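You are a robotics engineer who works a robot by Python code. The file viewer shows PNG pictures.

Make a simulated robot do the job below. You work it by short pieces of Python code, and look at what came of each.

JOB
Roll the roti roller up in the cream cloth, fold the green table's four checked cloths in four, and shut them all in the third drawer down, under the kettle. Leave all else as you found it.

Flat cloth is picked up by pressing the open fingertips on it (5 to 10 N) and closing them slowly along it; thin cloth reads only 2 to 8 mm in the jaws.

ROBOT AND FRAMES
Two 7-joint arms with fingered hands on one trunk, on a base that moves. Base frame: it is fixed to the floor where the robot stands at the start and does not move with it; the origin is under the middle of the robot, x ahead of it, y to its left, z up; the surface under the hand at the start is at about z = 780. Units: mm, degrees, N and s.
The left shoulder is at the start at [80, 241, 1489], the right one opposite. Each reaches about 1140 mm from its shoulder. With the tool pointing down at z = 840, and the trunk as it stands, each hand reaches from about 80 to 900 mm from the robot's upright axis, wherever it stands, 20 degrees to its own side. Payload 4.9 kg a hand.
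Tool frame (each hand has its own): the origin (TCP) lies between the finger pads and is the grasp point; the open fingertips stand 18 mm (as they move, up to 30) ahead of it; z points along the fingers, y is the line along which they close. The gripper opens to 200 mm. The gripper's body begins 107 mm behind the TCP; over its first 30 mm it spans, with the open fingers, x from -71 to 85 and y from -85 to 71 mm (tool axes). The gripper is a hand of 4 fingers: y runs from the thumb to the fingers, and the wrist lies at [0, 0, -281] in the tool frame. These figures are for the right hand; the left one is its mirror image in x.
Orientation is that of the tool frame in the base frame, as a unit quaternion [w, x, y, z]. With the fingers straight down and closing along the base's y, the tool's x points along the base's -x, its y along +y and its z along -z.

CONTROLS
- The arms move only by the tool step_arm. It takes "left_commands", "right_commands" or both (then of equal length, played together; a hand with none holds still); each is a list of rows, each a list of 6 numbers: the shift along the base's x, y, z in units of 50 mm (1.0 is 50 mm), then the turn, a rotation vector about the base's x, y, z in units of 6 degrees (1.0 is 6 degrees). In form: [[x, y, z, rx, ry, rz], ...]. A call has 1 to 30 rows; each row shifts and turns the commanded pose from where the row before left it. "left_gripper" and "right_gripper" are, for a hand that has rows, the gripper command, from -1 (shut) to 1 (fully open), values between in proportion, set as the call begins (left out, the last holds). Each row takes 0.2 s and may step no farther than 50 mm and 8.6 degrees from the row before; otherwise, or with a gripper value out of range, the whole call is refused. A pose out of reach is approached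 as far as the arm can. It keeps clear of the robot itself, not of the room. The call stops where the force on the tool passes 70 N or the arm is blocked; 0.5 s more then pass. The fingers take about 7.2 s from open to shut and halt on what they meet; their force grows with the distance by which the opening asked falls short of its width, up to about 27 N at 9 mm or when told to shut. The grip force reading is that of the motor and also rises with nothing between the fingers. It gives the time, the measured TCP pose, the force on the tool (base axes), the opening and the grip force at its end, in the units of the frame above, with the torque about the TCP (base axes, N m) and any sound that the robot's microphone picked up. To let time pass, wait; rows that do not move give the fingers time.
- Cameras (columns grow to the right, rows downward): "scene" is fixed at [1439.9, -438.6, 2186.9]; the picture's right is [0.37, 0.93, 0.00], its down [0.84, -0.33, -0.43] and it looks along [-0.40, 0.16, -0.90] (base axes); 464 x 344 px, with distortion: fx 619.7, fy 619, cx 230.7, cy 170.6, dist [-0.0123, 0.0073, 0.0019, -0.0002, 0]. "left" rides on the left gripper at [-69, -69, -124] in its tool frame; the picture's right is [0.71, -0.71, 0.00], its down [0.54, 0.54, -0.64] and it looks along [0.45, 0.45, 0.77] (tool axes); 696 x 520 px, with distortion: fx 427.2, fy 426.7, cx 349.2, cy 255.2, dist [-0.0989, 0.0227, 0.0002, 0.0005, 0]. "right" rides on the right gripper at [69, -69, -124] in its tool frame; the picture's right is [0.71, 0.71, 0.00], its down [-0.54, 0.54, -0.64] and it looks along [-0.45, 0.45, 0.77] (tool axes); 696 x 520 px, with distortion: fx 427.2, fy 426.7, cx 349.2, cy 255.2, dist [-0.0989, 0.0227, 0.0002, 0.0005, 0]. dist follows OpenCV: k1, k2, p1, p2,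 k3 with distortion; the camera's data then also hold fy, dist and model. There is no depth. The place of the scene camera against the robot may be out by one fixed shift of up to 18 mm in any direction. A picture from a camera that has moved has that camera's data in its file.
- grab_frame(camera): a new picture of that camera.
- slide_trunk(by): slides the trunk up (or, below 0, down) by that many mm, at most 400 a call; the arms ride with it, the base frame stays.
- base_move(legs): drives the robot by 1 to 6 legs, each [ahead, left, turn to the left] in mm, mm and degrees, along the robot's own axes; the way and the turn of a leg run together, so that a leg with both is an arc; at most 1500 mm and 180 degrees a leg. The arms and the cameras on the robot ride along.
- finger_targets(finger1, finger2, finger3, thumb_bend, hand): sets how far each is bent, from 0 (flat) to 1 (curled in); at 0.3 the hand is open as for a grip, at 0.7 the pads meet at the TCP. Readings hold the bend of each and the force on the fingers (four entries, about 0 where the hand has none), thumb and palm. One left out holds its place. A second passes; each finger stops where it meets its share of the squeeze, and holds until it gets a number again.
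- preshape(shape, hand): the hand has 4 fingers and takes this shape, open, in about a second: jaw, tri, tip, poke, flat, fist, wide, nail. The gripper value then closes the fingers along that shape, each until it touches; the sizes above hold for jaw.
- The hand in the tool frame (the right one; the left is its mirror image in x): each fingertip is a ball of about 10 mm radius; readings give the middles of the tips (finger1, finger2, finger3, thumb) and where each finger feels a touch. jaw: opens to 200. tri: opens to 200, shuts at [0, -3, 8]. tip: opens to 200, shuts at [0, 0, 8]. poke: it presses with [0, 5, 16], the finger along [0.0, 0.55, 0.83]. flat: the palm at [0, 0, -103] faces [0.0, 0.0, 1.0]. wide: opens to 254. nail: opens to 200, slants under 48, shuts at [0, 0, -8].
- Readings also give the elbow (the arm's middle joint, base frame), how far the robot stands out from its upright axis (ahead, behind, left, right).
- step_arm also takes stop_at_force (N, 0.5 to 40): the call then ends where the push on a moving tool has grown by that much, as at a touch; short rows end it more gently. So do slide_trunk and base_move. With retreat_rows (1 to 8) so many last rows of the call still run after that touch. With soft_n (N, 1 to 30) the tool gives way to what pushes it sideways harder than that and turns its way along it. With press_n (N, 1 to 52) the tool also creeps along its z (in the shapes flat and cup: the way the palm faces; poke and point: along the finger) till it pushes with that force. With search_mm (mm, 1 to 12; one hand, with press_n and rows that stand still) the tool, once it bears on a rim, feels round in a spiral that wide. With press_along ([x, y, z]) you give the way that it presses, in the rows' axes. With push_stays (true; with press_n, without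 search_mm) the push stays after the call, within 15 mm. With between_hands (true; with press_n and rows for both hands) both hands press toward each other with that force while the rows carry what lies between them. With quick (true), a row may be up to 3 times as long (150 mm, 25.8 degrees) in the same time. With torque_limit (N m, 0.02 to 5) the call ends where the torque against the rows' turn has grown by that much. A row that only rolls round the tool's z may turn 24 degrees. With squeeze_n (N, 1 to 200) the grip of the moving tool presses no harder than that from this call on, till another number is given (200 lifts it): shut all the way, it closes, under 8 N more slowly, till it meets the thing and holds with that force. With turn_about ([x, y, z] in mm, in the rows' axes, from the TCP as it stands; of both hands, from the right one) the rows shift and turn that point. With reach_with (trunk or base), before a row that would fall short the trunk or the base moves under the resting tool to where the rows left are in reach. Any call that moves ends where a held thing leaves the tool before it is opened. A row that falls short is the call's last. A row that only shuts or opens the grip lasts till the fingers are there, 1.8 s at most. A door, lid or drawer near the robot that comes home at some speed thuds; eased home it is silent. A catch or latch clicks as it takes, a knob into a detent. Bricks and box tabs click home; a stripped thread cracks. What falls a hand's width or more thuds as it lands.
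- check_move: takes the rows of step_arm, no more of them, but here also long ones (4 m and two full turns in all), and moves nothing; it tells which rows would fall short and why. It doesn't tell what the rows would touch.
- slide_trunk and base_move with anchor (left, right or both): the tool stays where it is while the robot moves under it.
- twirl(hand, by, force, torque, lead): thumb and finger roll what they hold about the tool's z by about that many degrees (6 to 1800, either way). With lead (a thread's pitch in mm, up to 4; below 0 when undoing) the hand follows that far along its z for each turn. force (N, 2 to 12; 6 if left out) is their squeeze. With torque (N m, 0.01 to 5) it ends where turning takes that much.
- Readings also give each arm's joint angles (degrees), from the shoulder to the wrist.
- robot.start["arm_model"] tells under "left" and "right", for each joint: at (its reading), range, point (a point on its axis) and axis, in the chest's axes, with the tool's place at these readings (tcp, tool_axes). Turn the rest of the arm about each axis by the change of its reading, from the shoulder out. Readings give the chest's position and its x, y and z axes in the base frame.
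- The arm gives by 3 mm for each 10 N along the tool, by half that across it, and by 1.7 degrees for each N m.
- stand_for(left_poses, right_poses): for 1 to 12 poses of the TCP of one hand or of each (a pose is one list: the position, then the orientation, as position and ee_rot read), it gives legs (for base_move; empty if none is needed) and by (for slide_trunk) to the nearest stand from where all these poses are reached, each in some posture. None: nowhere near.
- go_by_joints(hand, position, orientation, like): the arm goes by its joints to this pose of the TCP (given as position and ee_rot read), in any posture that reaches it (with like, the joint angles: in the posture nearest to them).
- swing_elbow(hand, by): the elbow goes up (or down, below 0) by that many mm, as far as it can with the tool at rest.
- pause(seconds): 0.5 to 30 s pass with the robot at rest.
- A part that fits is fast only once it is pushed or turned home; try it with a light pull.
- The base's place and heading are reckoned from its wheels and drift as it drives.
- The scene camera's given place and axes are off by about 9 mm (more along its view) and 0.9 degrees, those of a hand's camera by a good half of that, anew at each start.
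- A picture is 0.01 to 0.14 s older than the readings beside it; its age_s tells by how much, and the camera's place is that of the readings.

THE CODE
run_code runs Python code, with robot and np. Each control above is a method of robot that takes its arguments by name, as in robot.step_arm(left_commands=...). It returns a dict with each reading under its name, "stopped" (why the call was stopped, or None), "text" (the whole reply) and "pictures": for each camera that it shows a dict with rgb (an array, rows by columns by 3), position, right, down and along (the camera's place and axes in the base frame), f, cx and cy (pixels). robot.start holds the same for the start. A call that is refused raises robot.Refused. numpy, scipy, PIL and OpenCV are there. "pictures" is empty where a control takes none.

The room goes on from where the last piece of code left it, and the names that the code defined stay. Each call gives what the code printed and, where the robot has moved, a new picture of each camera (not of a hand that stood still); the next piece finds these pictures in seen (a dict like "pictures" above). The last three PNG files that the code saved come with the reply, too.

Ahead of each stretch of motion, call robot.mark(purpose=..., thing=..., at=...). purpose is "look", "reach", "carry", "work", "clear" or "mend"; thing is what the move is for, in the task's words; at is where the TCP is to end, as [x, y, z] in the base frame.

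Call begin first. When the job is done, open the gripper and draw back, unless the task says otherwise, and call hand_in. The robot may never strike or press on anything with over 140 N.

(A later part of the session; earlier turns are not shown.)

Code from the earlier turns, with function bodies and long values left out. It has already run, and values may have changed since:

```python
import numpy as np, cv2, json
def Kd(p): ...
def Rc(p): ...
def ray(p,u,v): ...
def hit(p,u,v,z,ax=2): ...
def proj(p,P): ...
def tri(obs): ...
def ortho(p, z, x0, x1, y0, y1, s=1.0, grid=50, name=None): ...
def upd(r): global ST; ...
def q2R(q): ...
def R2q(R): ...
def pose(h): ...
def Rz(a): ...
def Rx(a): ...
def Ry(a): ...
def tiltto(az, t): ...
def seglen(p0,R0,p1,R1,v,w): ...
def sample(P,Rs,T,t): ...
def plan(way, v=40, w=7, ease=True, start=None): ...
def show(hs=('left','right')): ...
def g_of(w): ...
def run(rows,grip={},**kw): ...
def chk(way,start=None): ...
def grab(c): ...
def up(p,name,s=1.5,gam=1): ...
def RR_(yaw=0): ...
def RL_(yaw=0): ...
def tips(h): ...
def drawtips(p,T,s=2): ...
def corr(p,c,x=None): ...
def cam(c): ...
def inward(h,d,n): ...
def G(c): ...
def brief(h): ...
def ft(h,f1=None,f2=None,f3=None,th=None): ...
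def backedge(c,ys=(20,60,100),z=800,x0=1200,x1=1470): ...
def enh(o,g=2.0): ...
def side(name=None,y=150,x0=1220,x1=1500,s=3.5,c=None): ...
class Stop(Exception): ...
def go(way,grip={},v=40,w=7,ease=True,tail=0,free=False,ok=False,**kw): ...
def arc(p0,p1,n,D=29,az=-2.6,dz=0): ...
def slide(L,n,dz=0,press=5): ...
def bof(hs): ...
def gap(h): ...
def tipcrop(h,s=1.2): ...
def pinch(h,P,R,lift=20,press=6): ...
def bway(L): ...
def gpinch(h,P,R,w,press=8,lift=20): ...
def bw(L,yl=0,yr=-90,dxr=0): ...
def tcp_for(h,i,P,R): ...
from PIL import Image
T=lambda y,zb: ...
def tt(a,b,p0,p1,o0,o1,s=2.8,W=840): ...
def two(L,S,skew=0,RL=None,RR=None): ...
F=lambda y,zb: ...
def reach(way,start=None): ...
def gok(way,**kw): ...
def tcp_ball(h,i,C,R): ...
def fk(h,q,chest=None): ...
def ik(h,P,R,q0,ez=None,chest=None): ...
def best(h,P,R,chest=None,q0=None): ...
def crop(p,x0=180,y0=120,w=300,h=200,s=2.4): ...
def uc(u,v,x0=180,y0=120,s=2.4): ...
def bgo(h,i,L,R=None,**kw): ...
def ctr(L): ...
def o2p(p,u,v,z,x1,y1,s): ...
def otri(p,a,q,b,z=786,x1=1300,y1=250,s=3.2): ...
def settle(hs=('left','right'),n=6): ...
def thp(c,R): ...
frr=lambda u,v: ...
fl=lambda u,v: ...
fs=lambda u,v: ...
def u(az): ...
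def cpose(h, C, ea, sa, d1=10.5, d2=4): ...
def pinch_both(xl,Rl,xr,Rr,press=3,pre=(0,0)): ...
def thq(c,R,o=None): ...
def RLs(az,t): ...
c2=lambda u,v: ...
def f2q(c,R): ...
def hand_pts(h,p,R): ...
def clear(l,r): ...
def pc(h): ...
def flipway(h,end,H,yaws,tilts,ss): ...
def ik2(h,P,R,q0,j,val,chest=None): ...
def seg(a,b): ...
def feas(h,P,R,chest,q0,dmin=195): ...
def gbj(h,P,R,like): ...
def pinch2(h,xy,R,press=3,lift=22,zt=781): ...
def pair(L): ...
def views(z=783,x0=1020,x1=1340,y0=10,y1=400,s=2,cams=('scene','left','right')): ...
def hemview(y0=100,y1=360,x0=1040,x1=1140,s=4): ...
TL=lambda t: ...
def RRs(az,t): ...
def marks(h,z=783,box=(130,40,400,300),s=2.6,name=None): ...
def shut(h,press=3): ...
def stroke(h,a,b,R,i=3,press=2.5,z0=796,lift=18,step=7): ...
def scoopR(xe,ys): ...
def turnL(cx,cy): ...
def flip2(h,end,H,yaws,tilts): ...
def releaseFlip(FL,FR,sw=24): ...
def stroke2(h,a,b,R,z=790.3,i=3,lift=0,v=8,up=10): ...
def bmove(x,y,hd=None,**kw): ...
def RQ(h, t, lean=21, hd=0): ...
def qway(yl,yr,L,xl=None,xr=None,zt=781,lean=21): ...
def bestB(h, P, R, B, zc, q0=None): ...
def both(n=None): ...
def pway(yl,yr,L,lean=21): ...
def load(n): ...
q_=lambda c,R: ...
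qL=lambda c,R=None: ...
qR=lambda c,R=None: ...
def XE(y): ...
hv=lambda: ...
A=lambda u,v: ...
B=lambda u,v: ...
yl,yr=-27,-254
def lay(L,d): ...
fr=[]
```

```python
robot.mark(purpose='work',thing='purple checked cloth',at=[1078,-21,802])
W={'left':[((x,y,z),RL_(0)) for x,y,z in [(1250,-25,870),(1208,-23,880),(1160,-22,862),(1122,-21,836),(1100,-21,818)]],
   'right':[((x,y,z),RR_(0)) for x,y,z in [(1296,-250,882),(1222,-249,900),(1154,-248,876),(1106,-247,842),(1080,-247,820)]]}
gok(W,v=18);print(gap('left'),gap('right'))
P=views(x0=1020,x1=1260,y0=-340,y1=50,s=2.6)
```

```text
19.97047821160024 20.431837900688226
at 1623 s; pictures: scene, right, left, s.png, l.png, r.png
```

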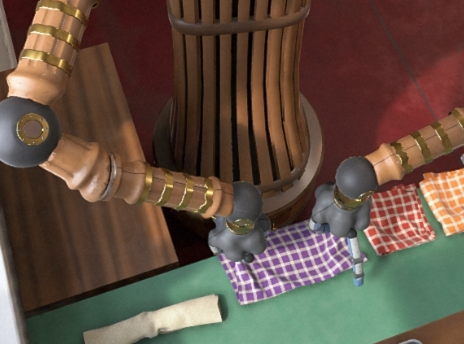

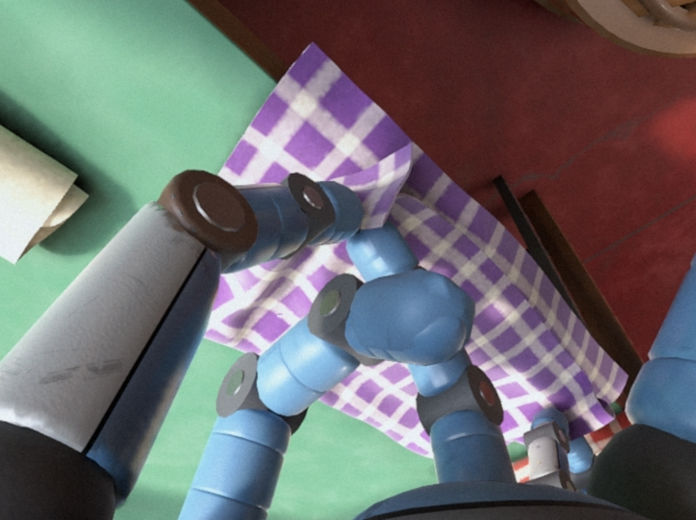

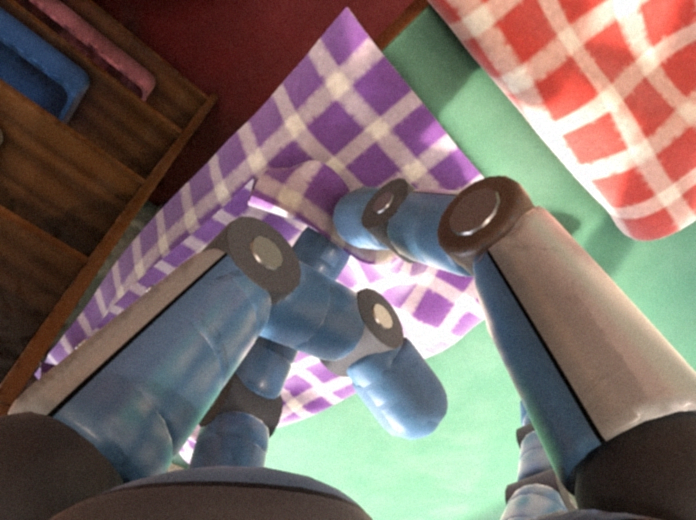

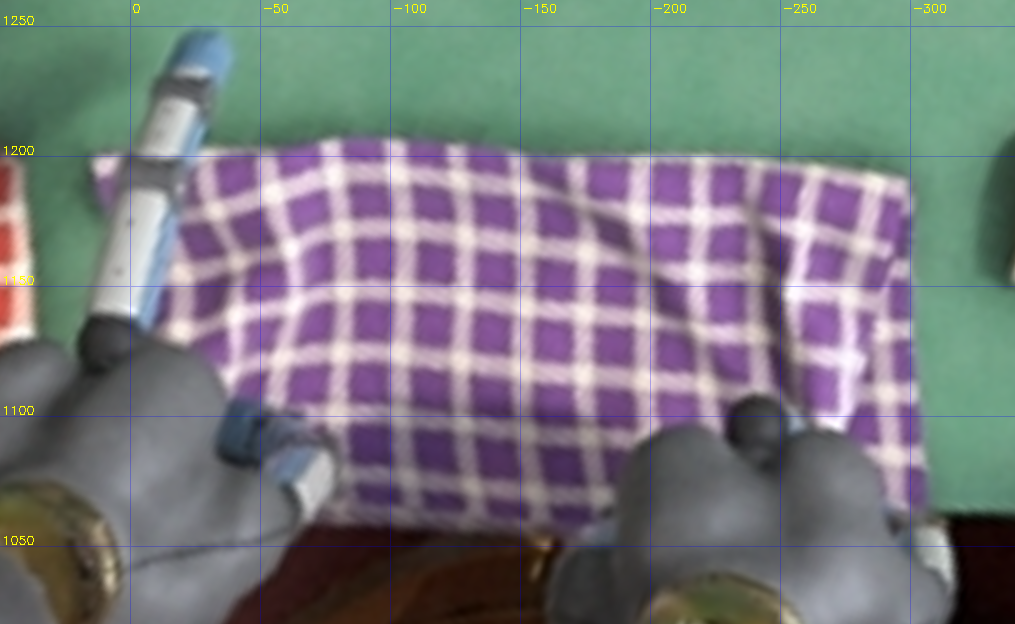

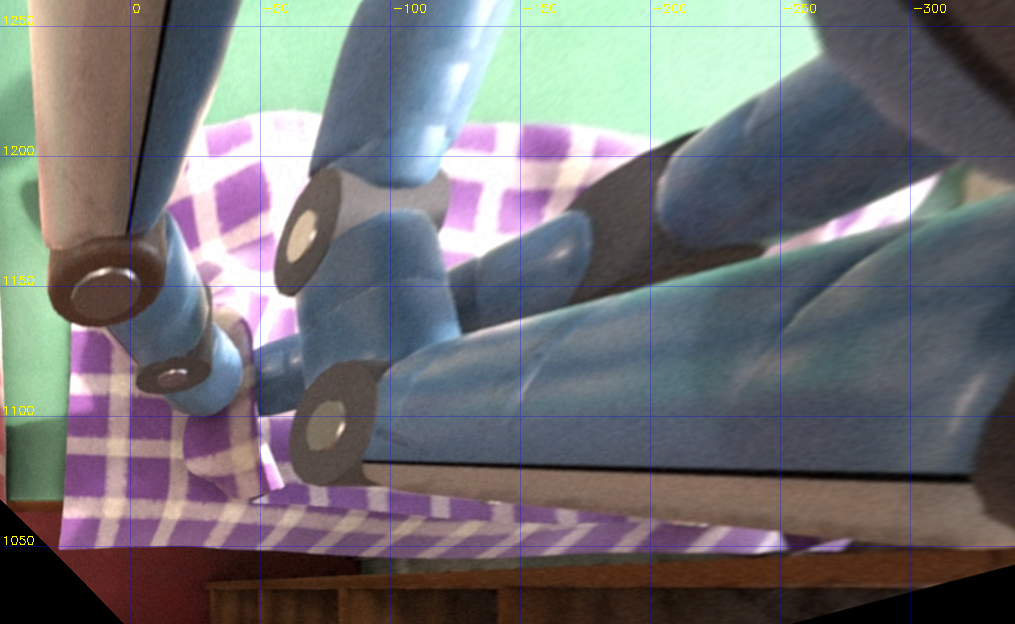

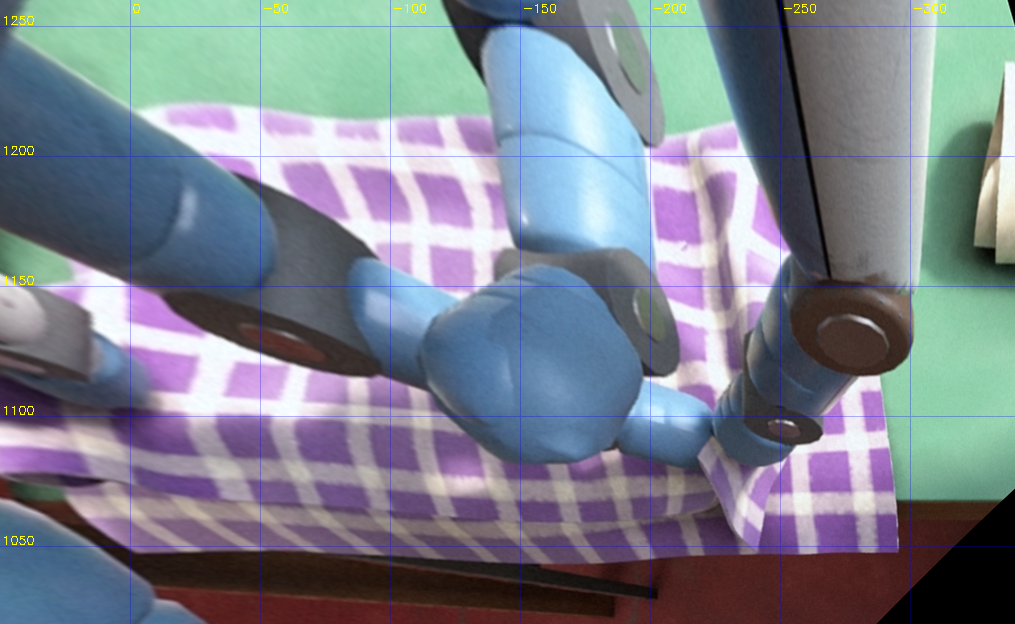

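```python
gok({'left':[((1090,-20,809),RL_(0)),((1084,-19,802),RL_(0))],'right':[((1073,-249,810),RR_(0)),((1069,-250,802),RR_(0))]},v=7)
brief('left');brief('right')
robot.mark(purpose='clear',thing='purple checked cloth',at=[1084,-19,840])
ft('left',None,.68,None,.57);ft('right',None,.68,None,.57)
gok({'left':[((1082,-19,838),RL_(0))],'right':[((1070,-250,838),RR_(0))]},v=15)
P=views(x0=1020,x1=1260,y0=-340,y1=50,s=2.6)
```

```text
left 1624.1 [1083.9, -19.0, 801.7] F [0.2, -1.3, -0.6] w 52.9 g 0.1 b [1.0, 0.69, 0.0, 0.7] tips [[25.9, -57.2], [13.4, 7.4], [139.1, -10.5], [-6.3, 4.2]] 
right 1624.1 [1069.0, -249.5, 802.6] F [-0.4, -0.3, 1.7] w 126.0 g 0.1 b [0.03, 0.69, 1.0, 0.7] tips [[140.5, -10.1], [13.9, 6.9], [25.5, -56.4], [-5.8, 4.9]] 
left 1625.4 [1083.6, -19.4, 802.0] F [-0.1, -0.2, -1.0] w 67.7 g 0.0 b [1.0, 0.68, 0.0, 0.57] tips [[25.9, -57.2], [15.0, 8.1], [139.1, -10.5], [-42.8, 7.6]] 
right 1626.8 [1069.1, -249.6, 802.2] F [-0.5, -0.2, -0.1] w 132.5 g 0.0 b [0.03, 0.68, 1.0, 0.56] tips [[140.5, -10.1], [13.8, 7.3], [25.5, -56.4], [-43.8, 6.4]]
at 1628 s; pictures: scene, right, left, s.png, l.png, r.png
```

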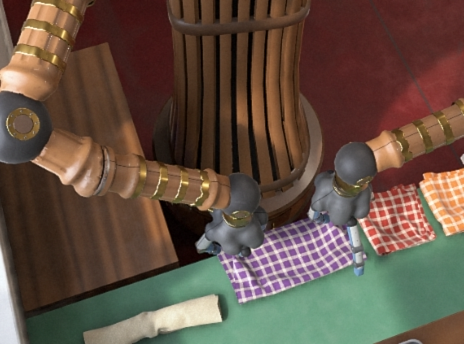

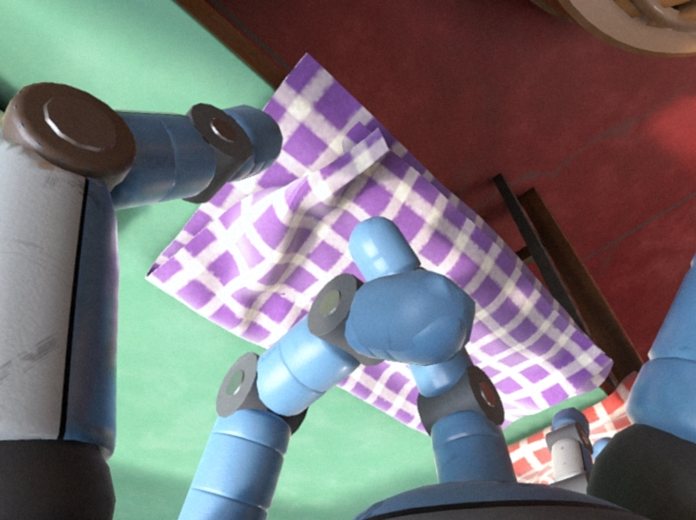

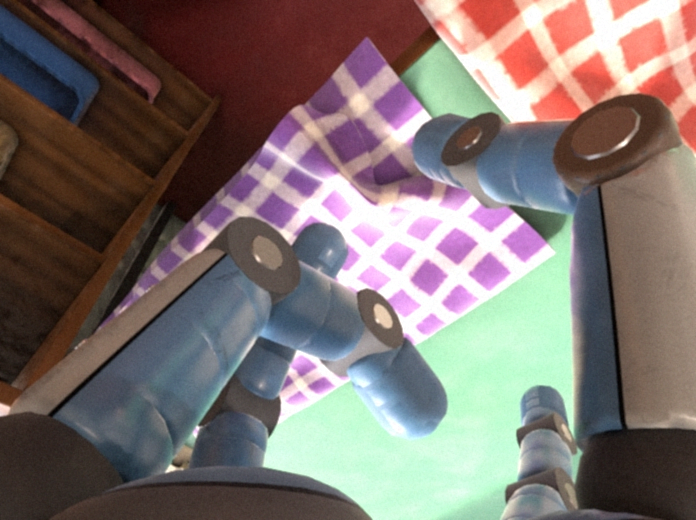

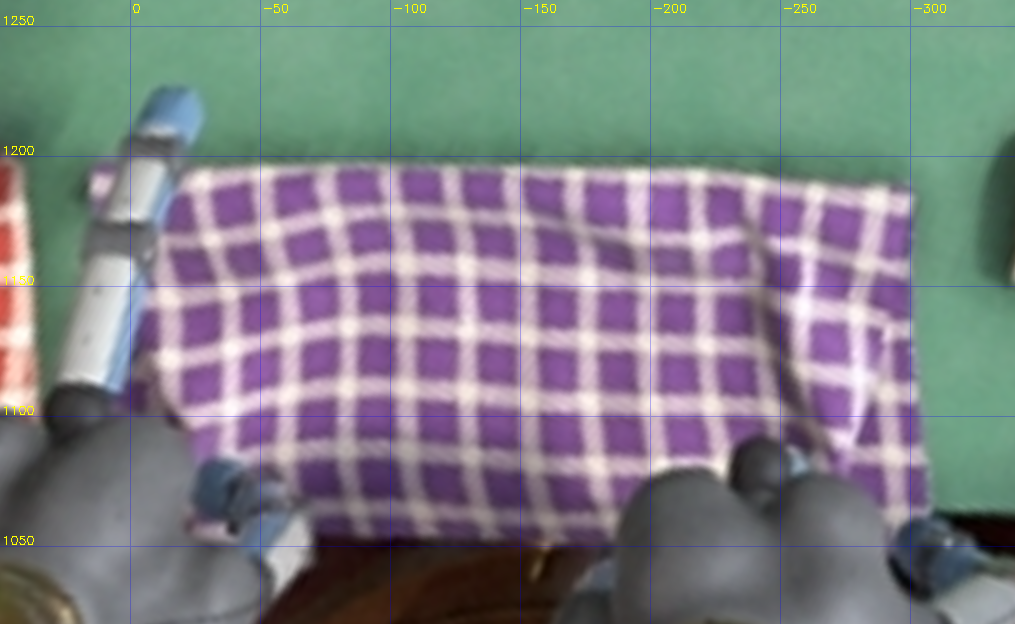

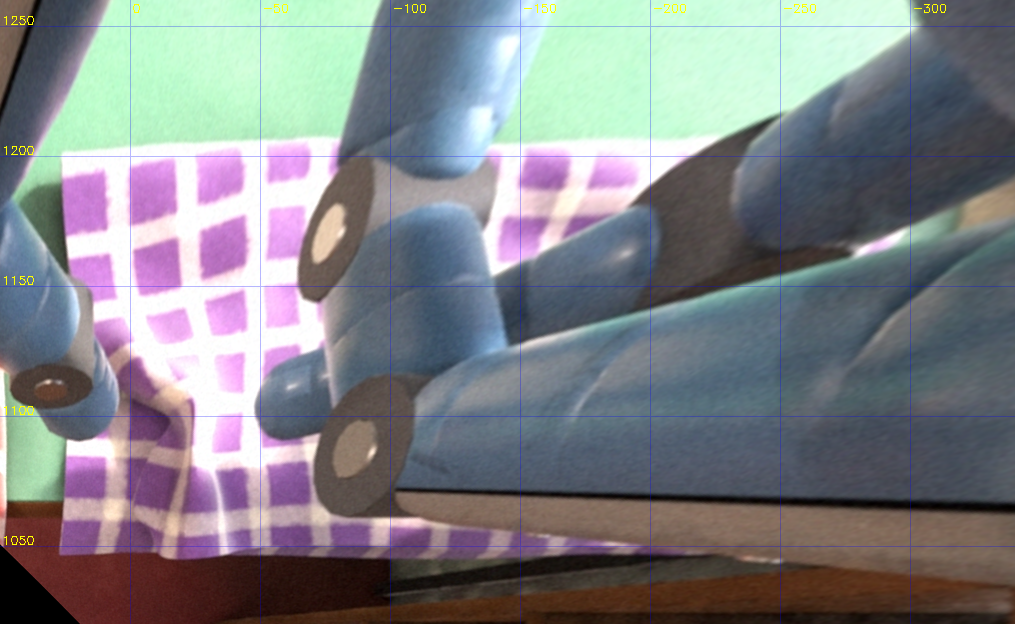

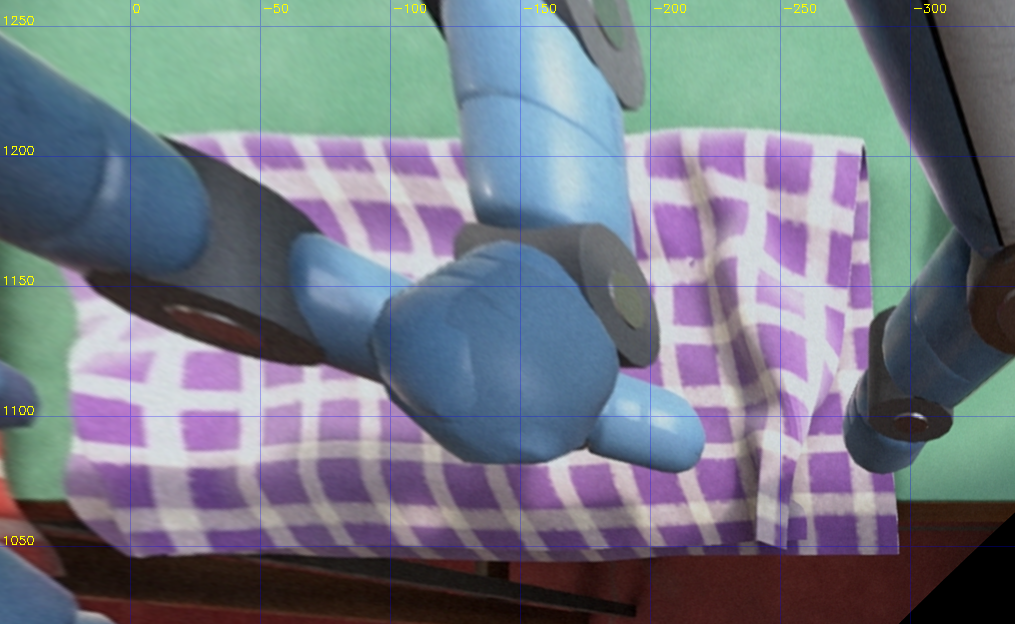

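```python
Image.fromarray(np.hstack([crop(P['left'],270,60,170,160,5),crop(P['right'],250,80,170,160,5)])).save('a.png')
Image.fromarray(np.hstack([ortho(P['left'],786,1035,1145,-60,40,8,10),ortho(P['right'],786,1035,1145,-310,-210,8,10)])).save('b.png')
```

```text
at 1628 s; pictures: a.png, b.png
```

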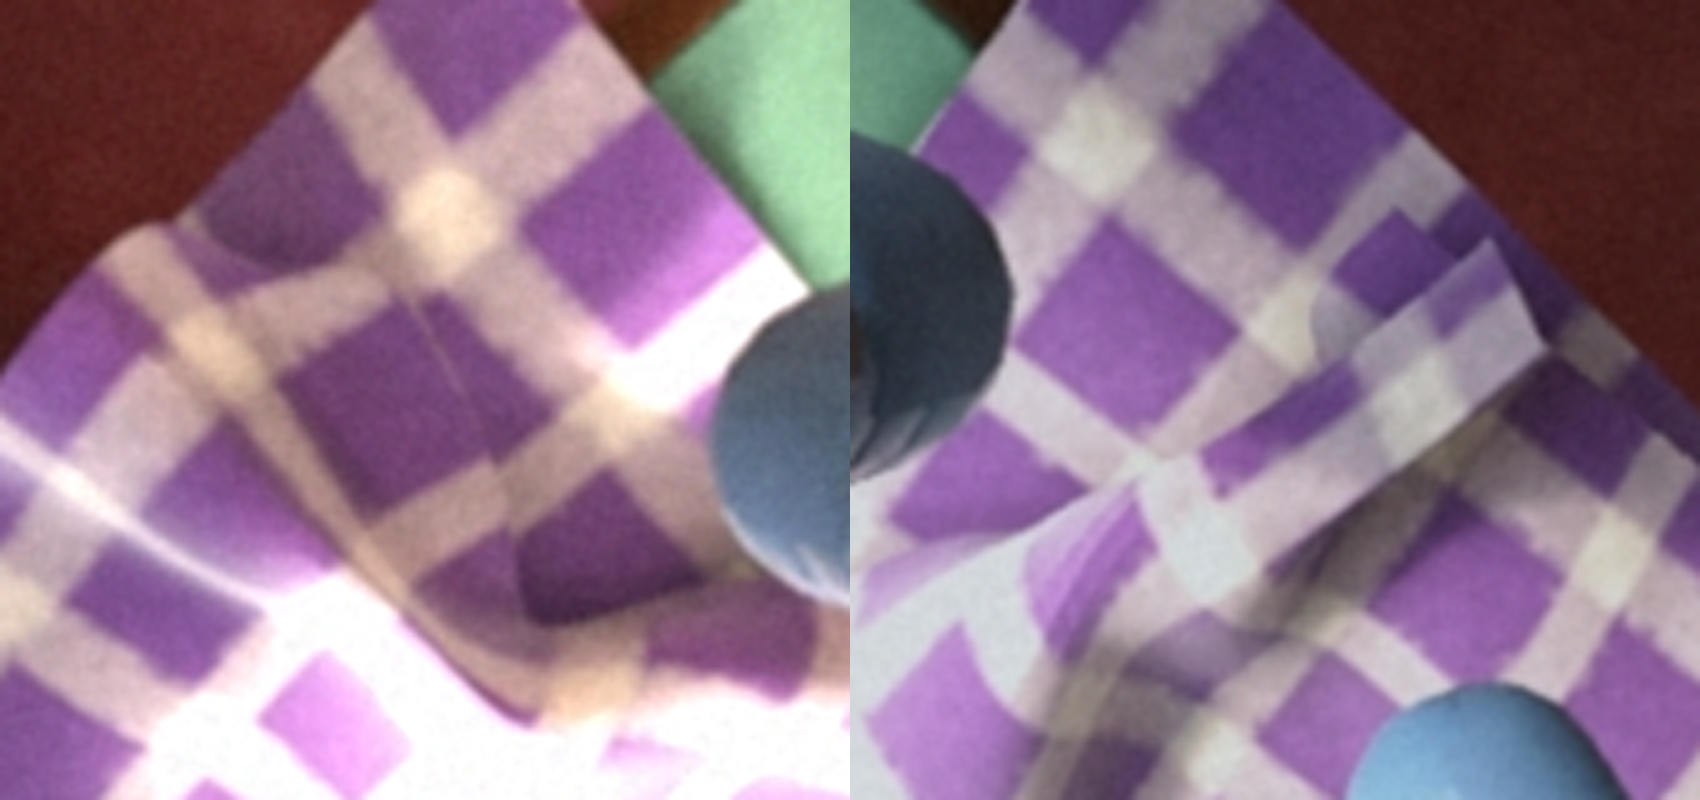

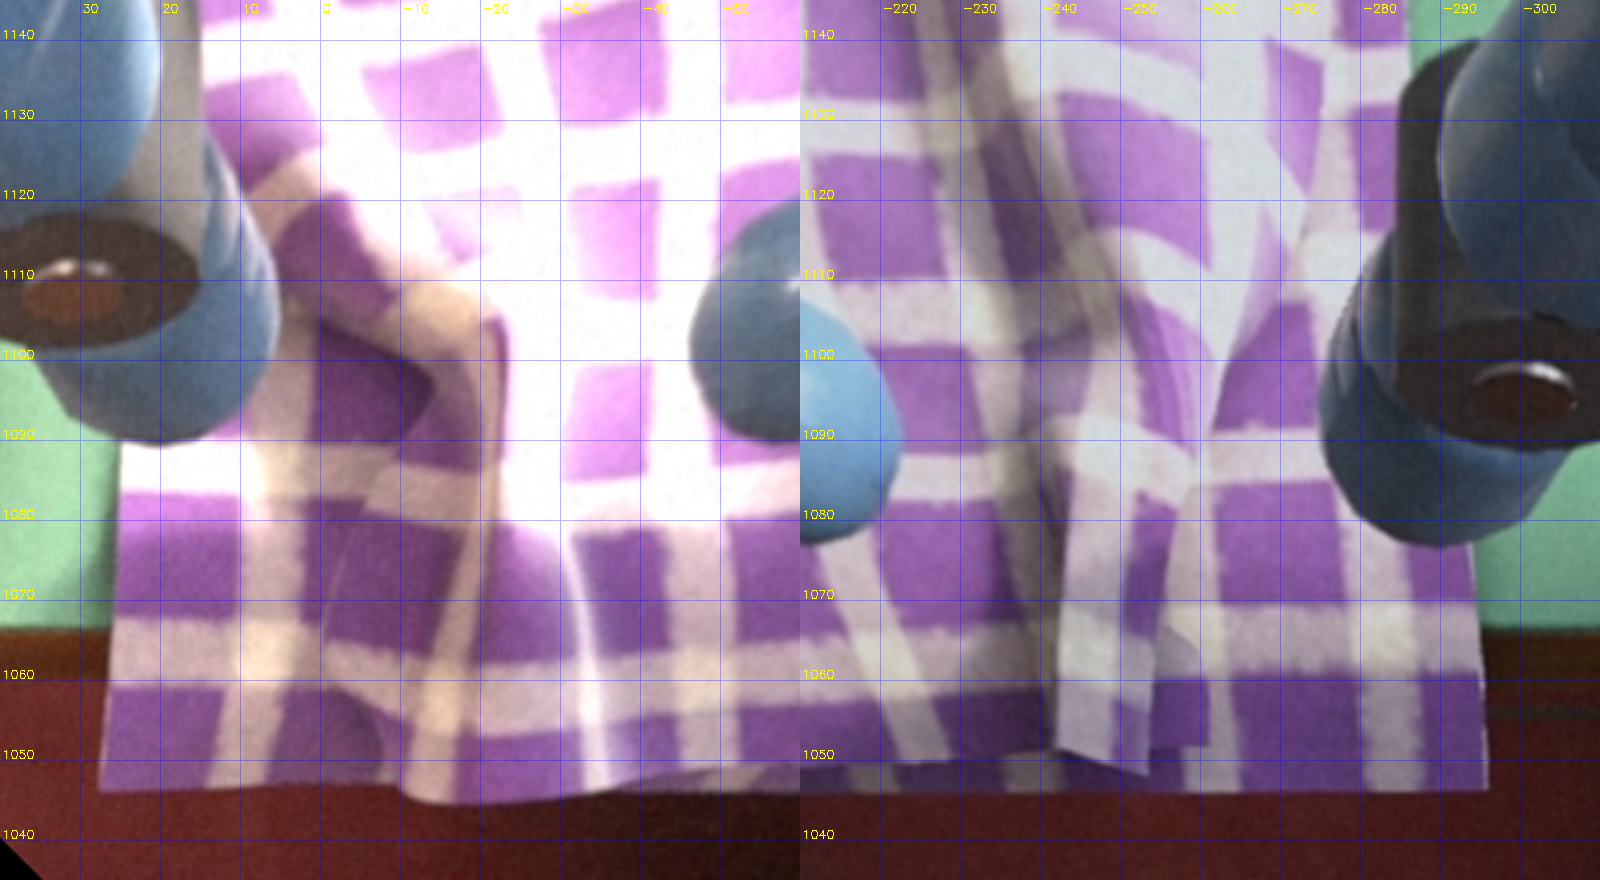

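```python
robot.mark(purpose='work',thing='purple checked cloth',at=[1076,-18,812])
oL=np.array([0,-44.5,7.6]);oR=np.array([0.5,-44.5,7.])
W={'left':[qL((1076,-6,815)),qL((1076,-10,798)),qL((1076,-11,790.7))],'right':[qR((1097,-262,820)),qR((1097,-258,802)),qR((1097,-257,790.7))]}
gok(W,v=10,w=7);brief('left');brief('right');print(tips('left')[3],tips('right')[3]);f0=np.hstack([crop(G('left'),290,10,220,200,3.6),crop(G('right'),190,10,220,200,3.6)])
W={'left':[qL((1075,21,790.6))],'right':[qR((1096,-286,790.6))]}
gok(W,v=6);brief('left');brief('right');print(tips('left')[3],tips('right')[3]);f1=np.hstack([crop(G('left'),290,10,220,200,3.6),crop(G('right'),190,10,220,200,3.6)])
Image.fromarray(np.vstack([f0,f1])).resize((1188,1080)).save('o.png')
```

```text
left 1630.3 [1075.7, -50.2, 814.7] F [-0.7, 1.6, 3.3] w 67.3 g 0.0 b [1.0, 0.68, 0.0, 0.56] tips [[25.9, -57.2], [15.0, 8.1], [139.1, -10.5], [-44.2, 7.9]] 
right 1630.3 [1097.1, -218.5, 814.3] F [-3.1, -3.4, 8.1] w 132.5 g 0.1 b [0.03, 0.68, 1.0, 0.56] tips [[140.5, -10.1], [15.2, 7.5], [25.5, -56.4], [-43.4, 6.2]] 
[1075.7  -11.4  792.1] [1096.7 -257.3  793.8]
left 1632.1 [1074.9, -19.9, 812.6] F [-1.6, -2.0, 1.5] w 64.1 g 0.1 b [1.0, 0.68, 0.0, 0.57] tips [[25.9, -57.2], [15.0, 8.1], [139.1, -10.5], [-40.0, 6.1]] 
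right 1632.1 [1096.7, -243.5, 811.9] F [-1.9, 3.3, 4.6] w 131.0 g 0.1 b [0.03, 0.68, 1.0, 0.57] tips [[140.5, -10.1], [15.2, 7.5], [25.5, -56.4], [-38.3, 6.1]] 
[1074.5   15.5  792.9] [1096.9 -277.3  792.9]
at 1632 s; pictures: scene, right, left, o.png
```

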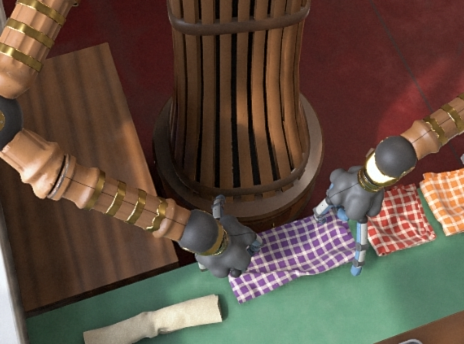

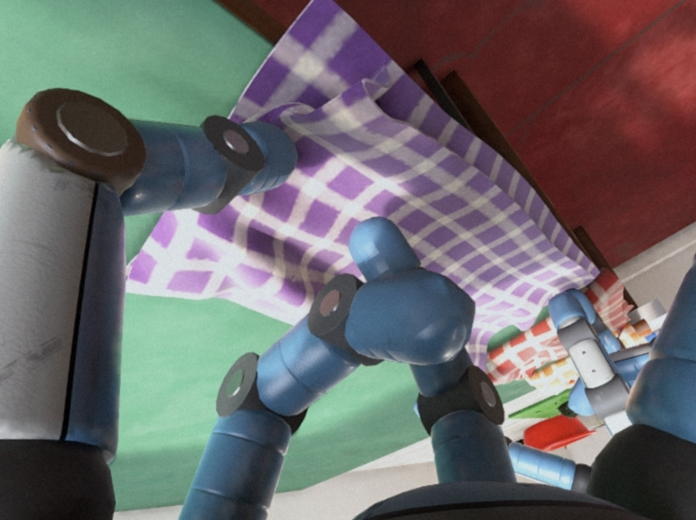

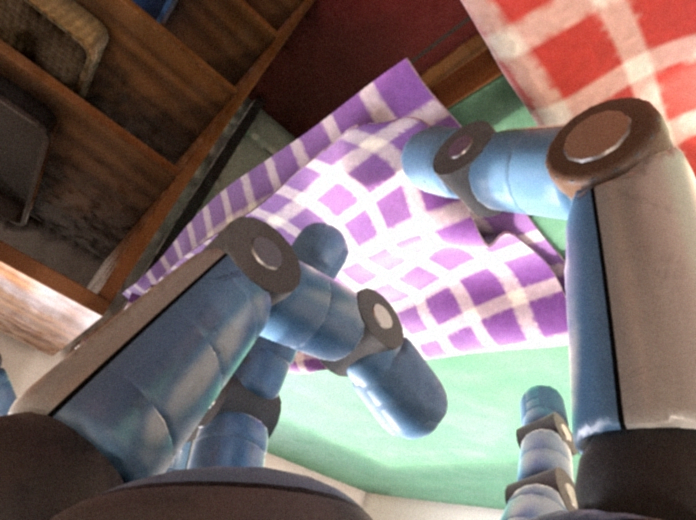

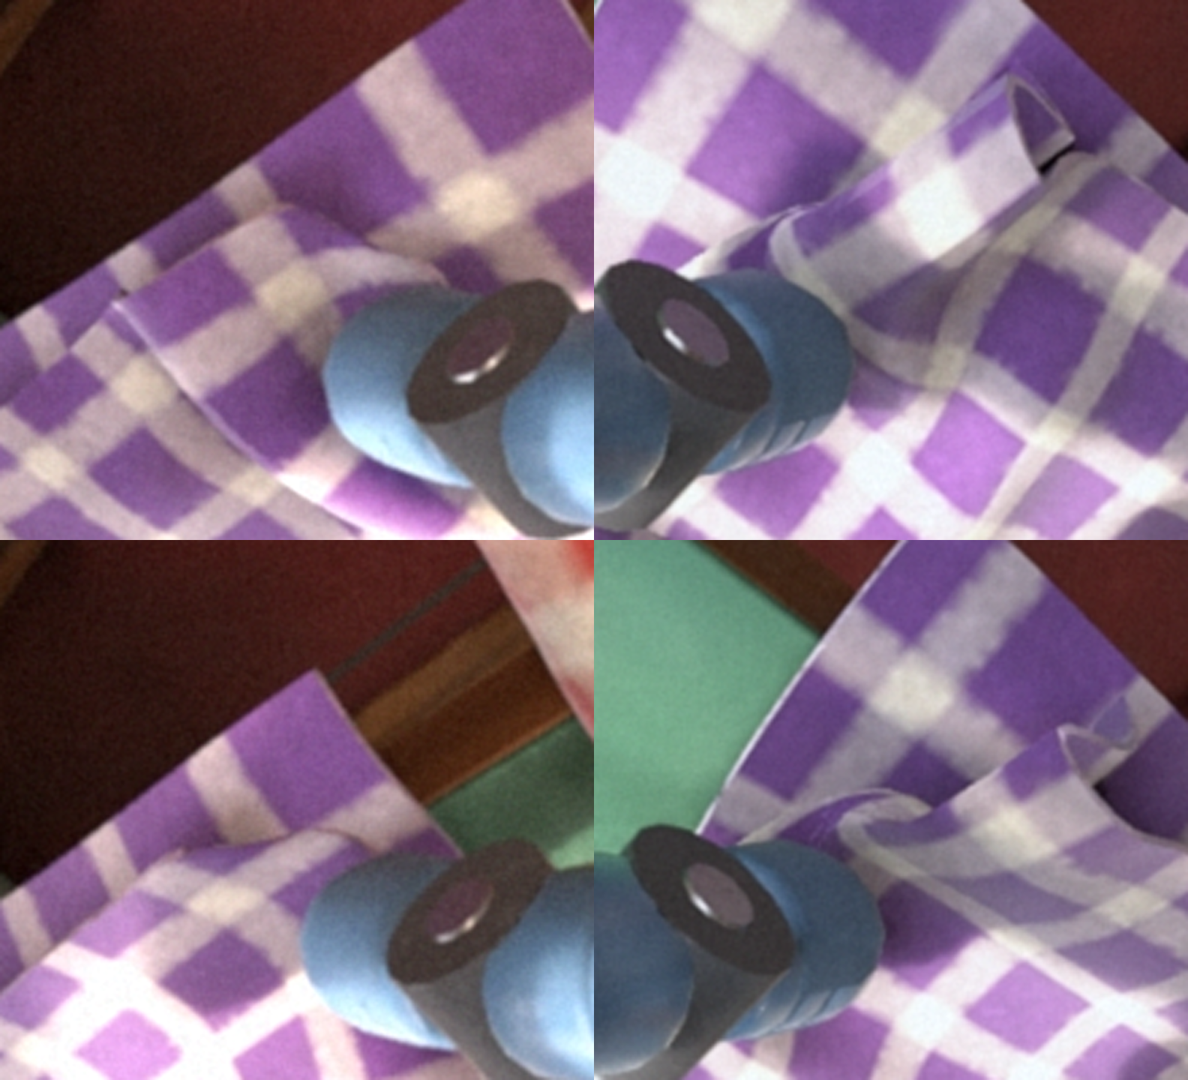

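```python
robot.mark(purpose='clear',thing='purple checked cloth',at=[1085,-25,850])
gok({'left':[qL((1075,19,800)),qL((1080,16,828))],'right':[qR((1096,-284,801)),qR((1082,-288,826))]},v=12)
pl=G('left');pr=G('right')
Image.fromarray(np.hstack([crop(pl,300,0,200,190,4.4),crop(pr,230,0,200,190,4.4)])).save('a.png')
Image.fromarray(np.hstack([ortho(pl,786,1035,1145,-60,40,8,10),ortho(pr,786,1035,1145,-310,-210,8,10)])).save('b.png')
```

```text
at 1634 s; pictures: scene, right, left, a.png, b.png
```

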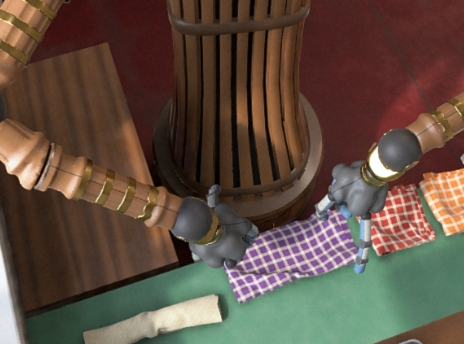

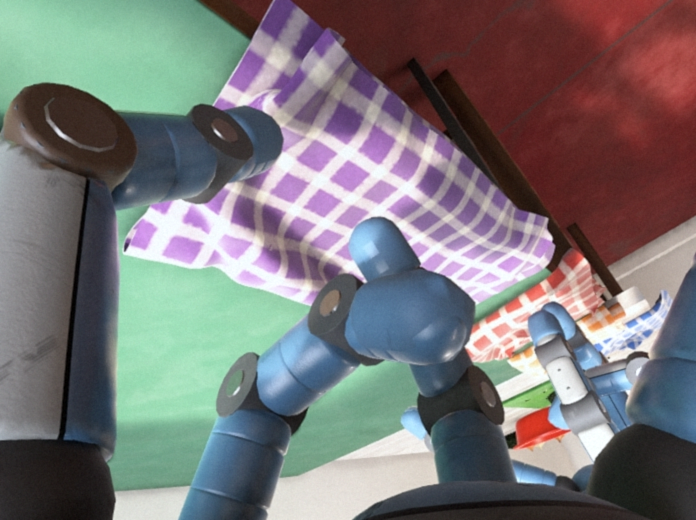

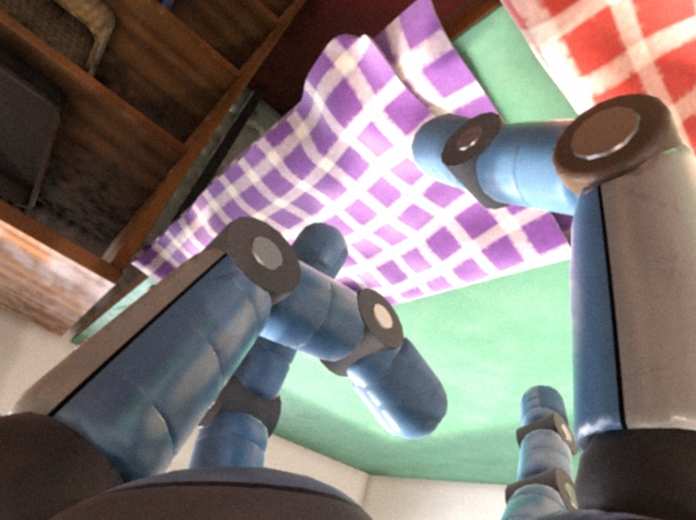

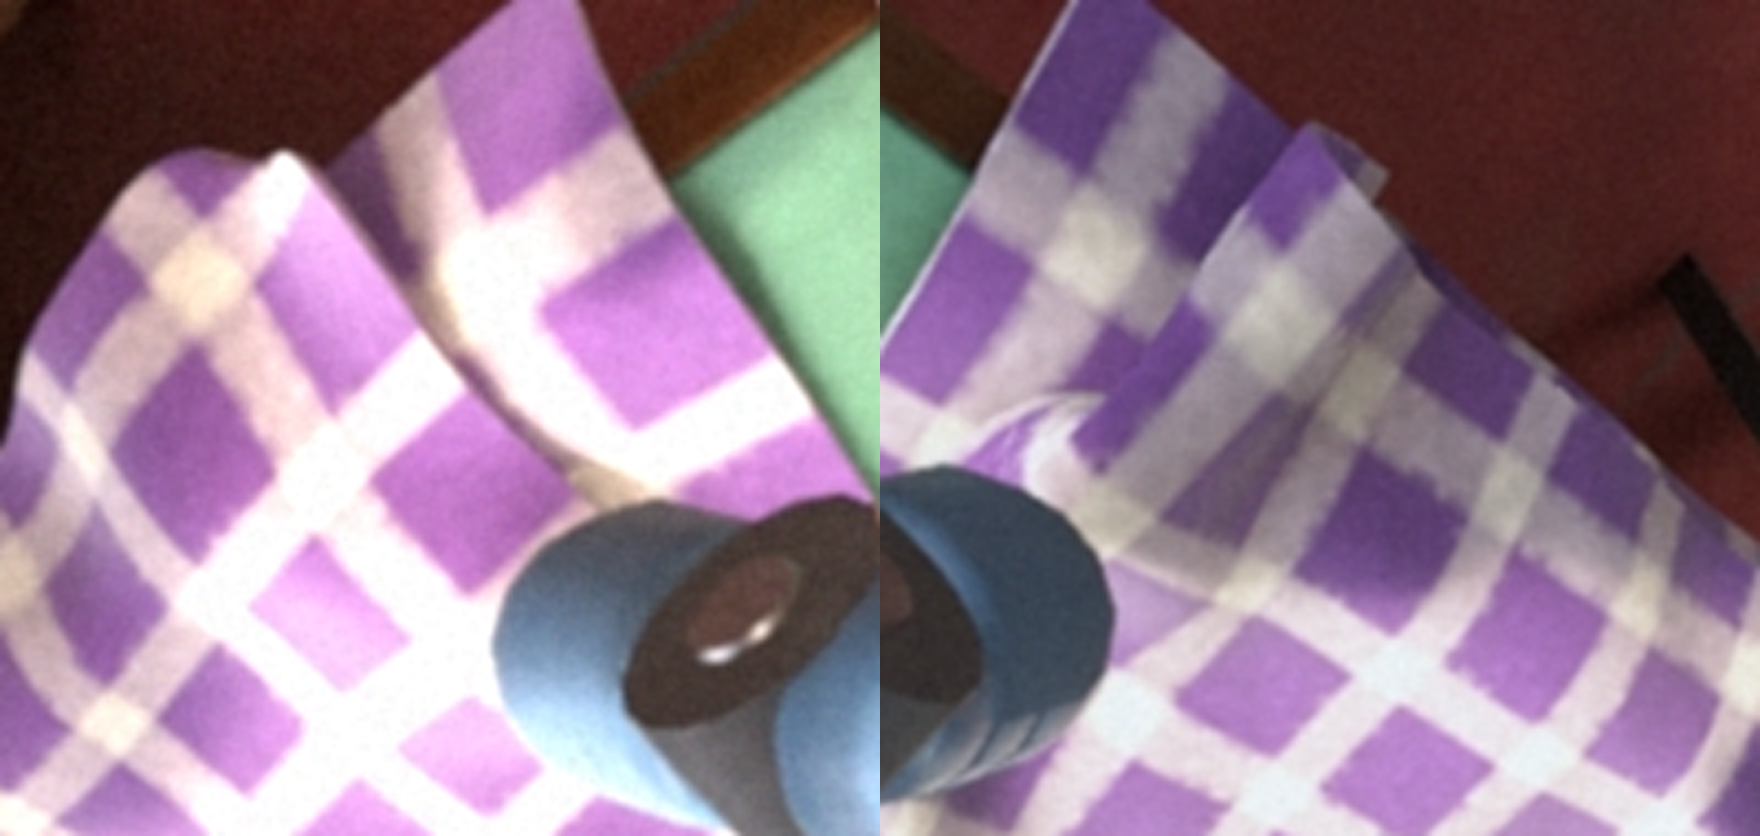

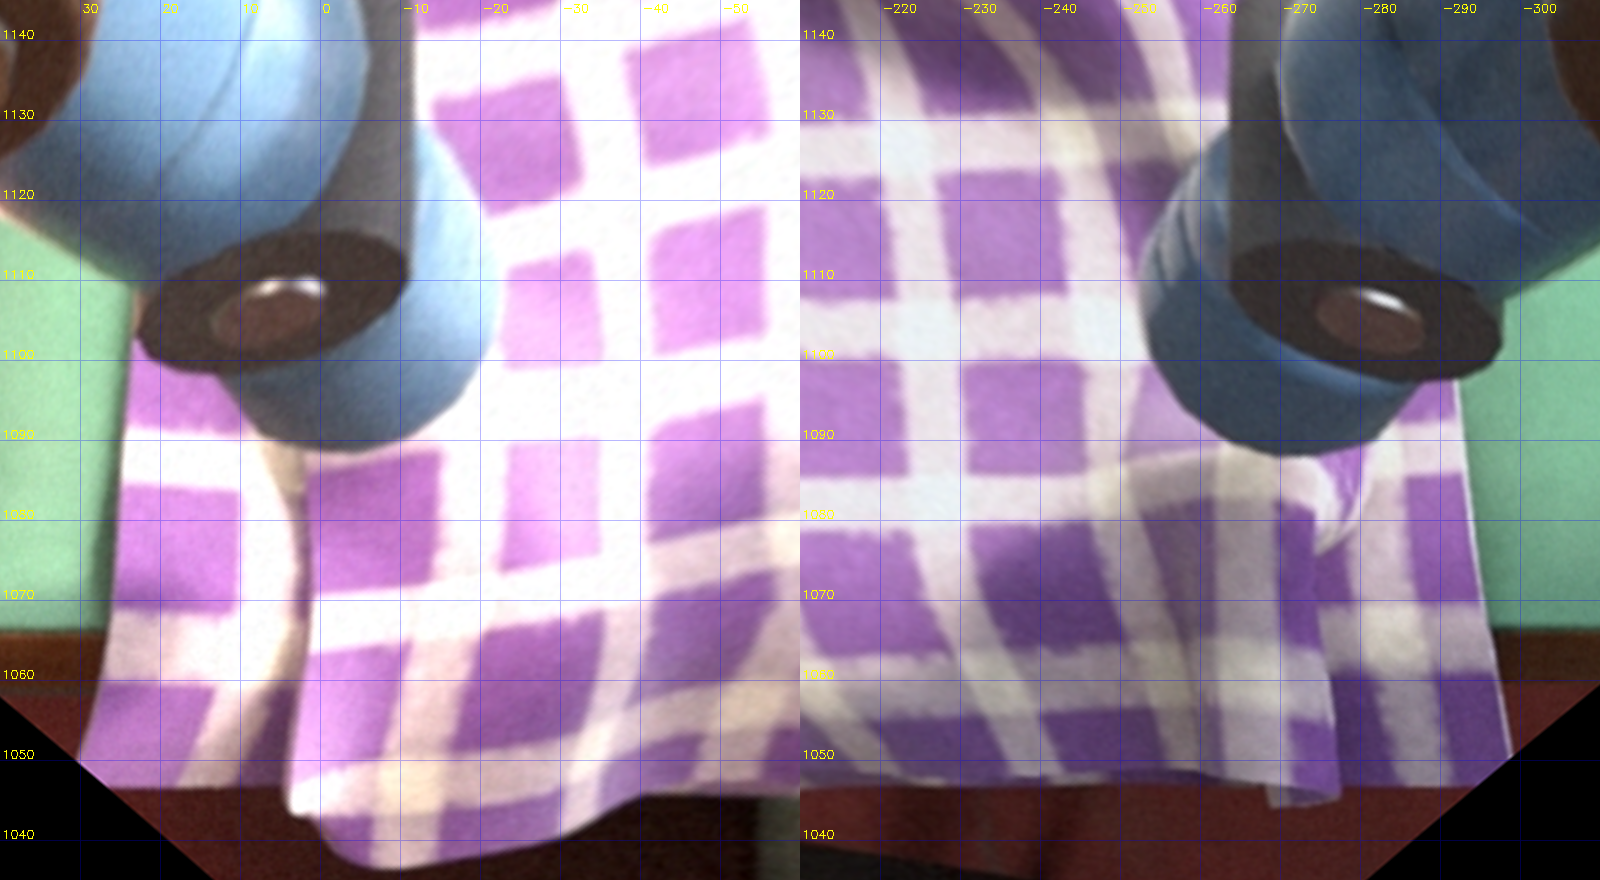

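```python
robot.mark(purpose='work',thing='purple checked cloth',at=[1082,-14,812])
gok({'left':[qL((1076,-3,812)),qL((1075,-6,799)),qL((1075,-6,790.7)),]},v=10);brief('left');f0=crop(G('right'),230,0,200,190,3)
gok({'left':[qL((1080,26,790.6))]},v=6);brief('left');print(tips('left')[3]);f1=crop(G('right'),230,0,200,190,3)
Image.fromarray(np.hstack([f0,f1,crop(G('left'),300,0,200,190,3)])).save('a.png')
```

```text
left 1635.0 [1074.5, -44.7, 814.7] F [-0.3, 2.2, 3.6] w 67.3 g 0.2 b [1.0, 0.68, 0.0, 0.56] tips [[25.9, -57.2], [15.0, 8.1], [139.1, -10.5], [-43.5, 8.1]] 
left 1637.0 [1079.7, -14.6, 812.6] F [-2.5, -1.8, 1.8] w 64.4 g 0.1 b [1.0, 0.68, 0.0, 0.57] tips [[25.9, -57.2], [15.0, 8.1], [139.1, -10.5], [-40.0, 6.5]] 
[1079.8   20.9  793. ]
at 1637 s; pictures: scene, left, a.png
```

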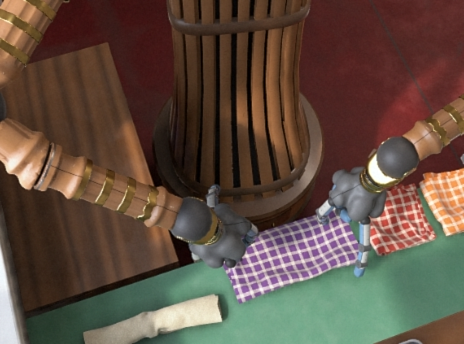

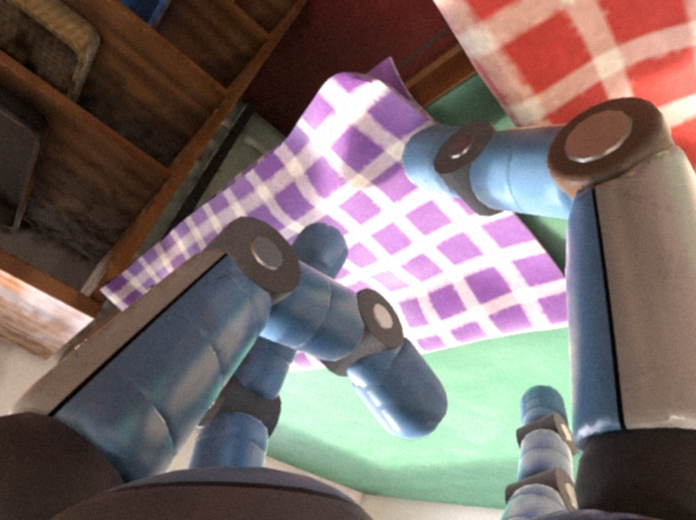

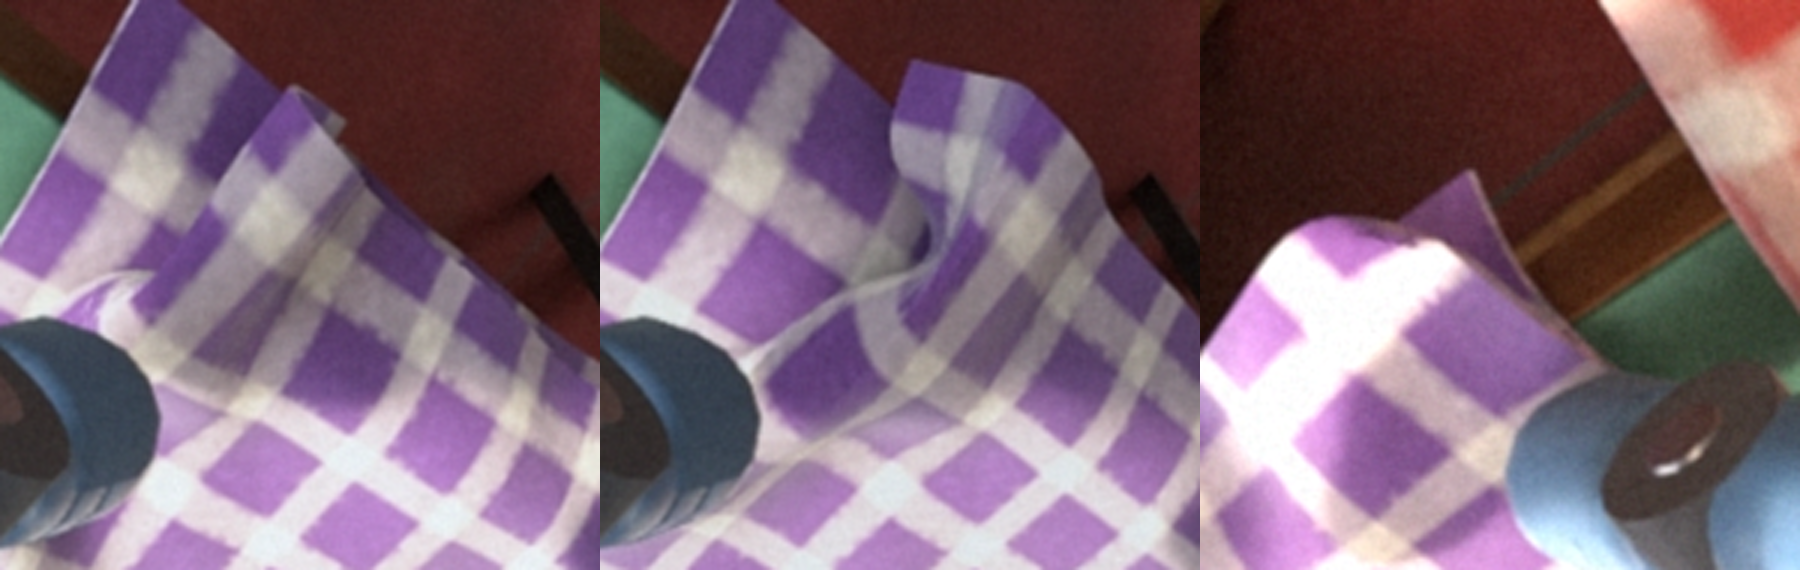

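```python
pr=G('right');pl=G('left')
Image.fromarray(ortho(pr,786,1030,1140,-310,-200,8,10)).save('b.png');Image.fromarray(np.hstack([crop(pr,250,0,160,170,5),crop(pl,90,250,100,85,10)])).save('a.png')
```

```text
at 1637 s; pictures: b.png, a.png
```

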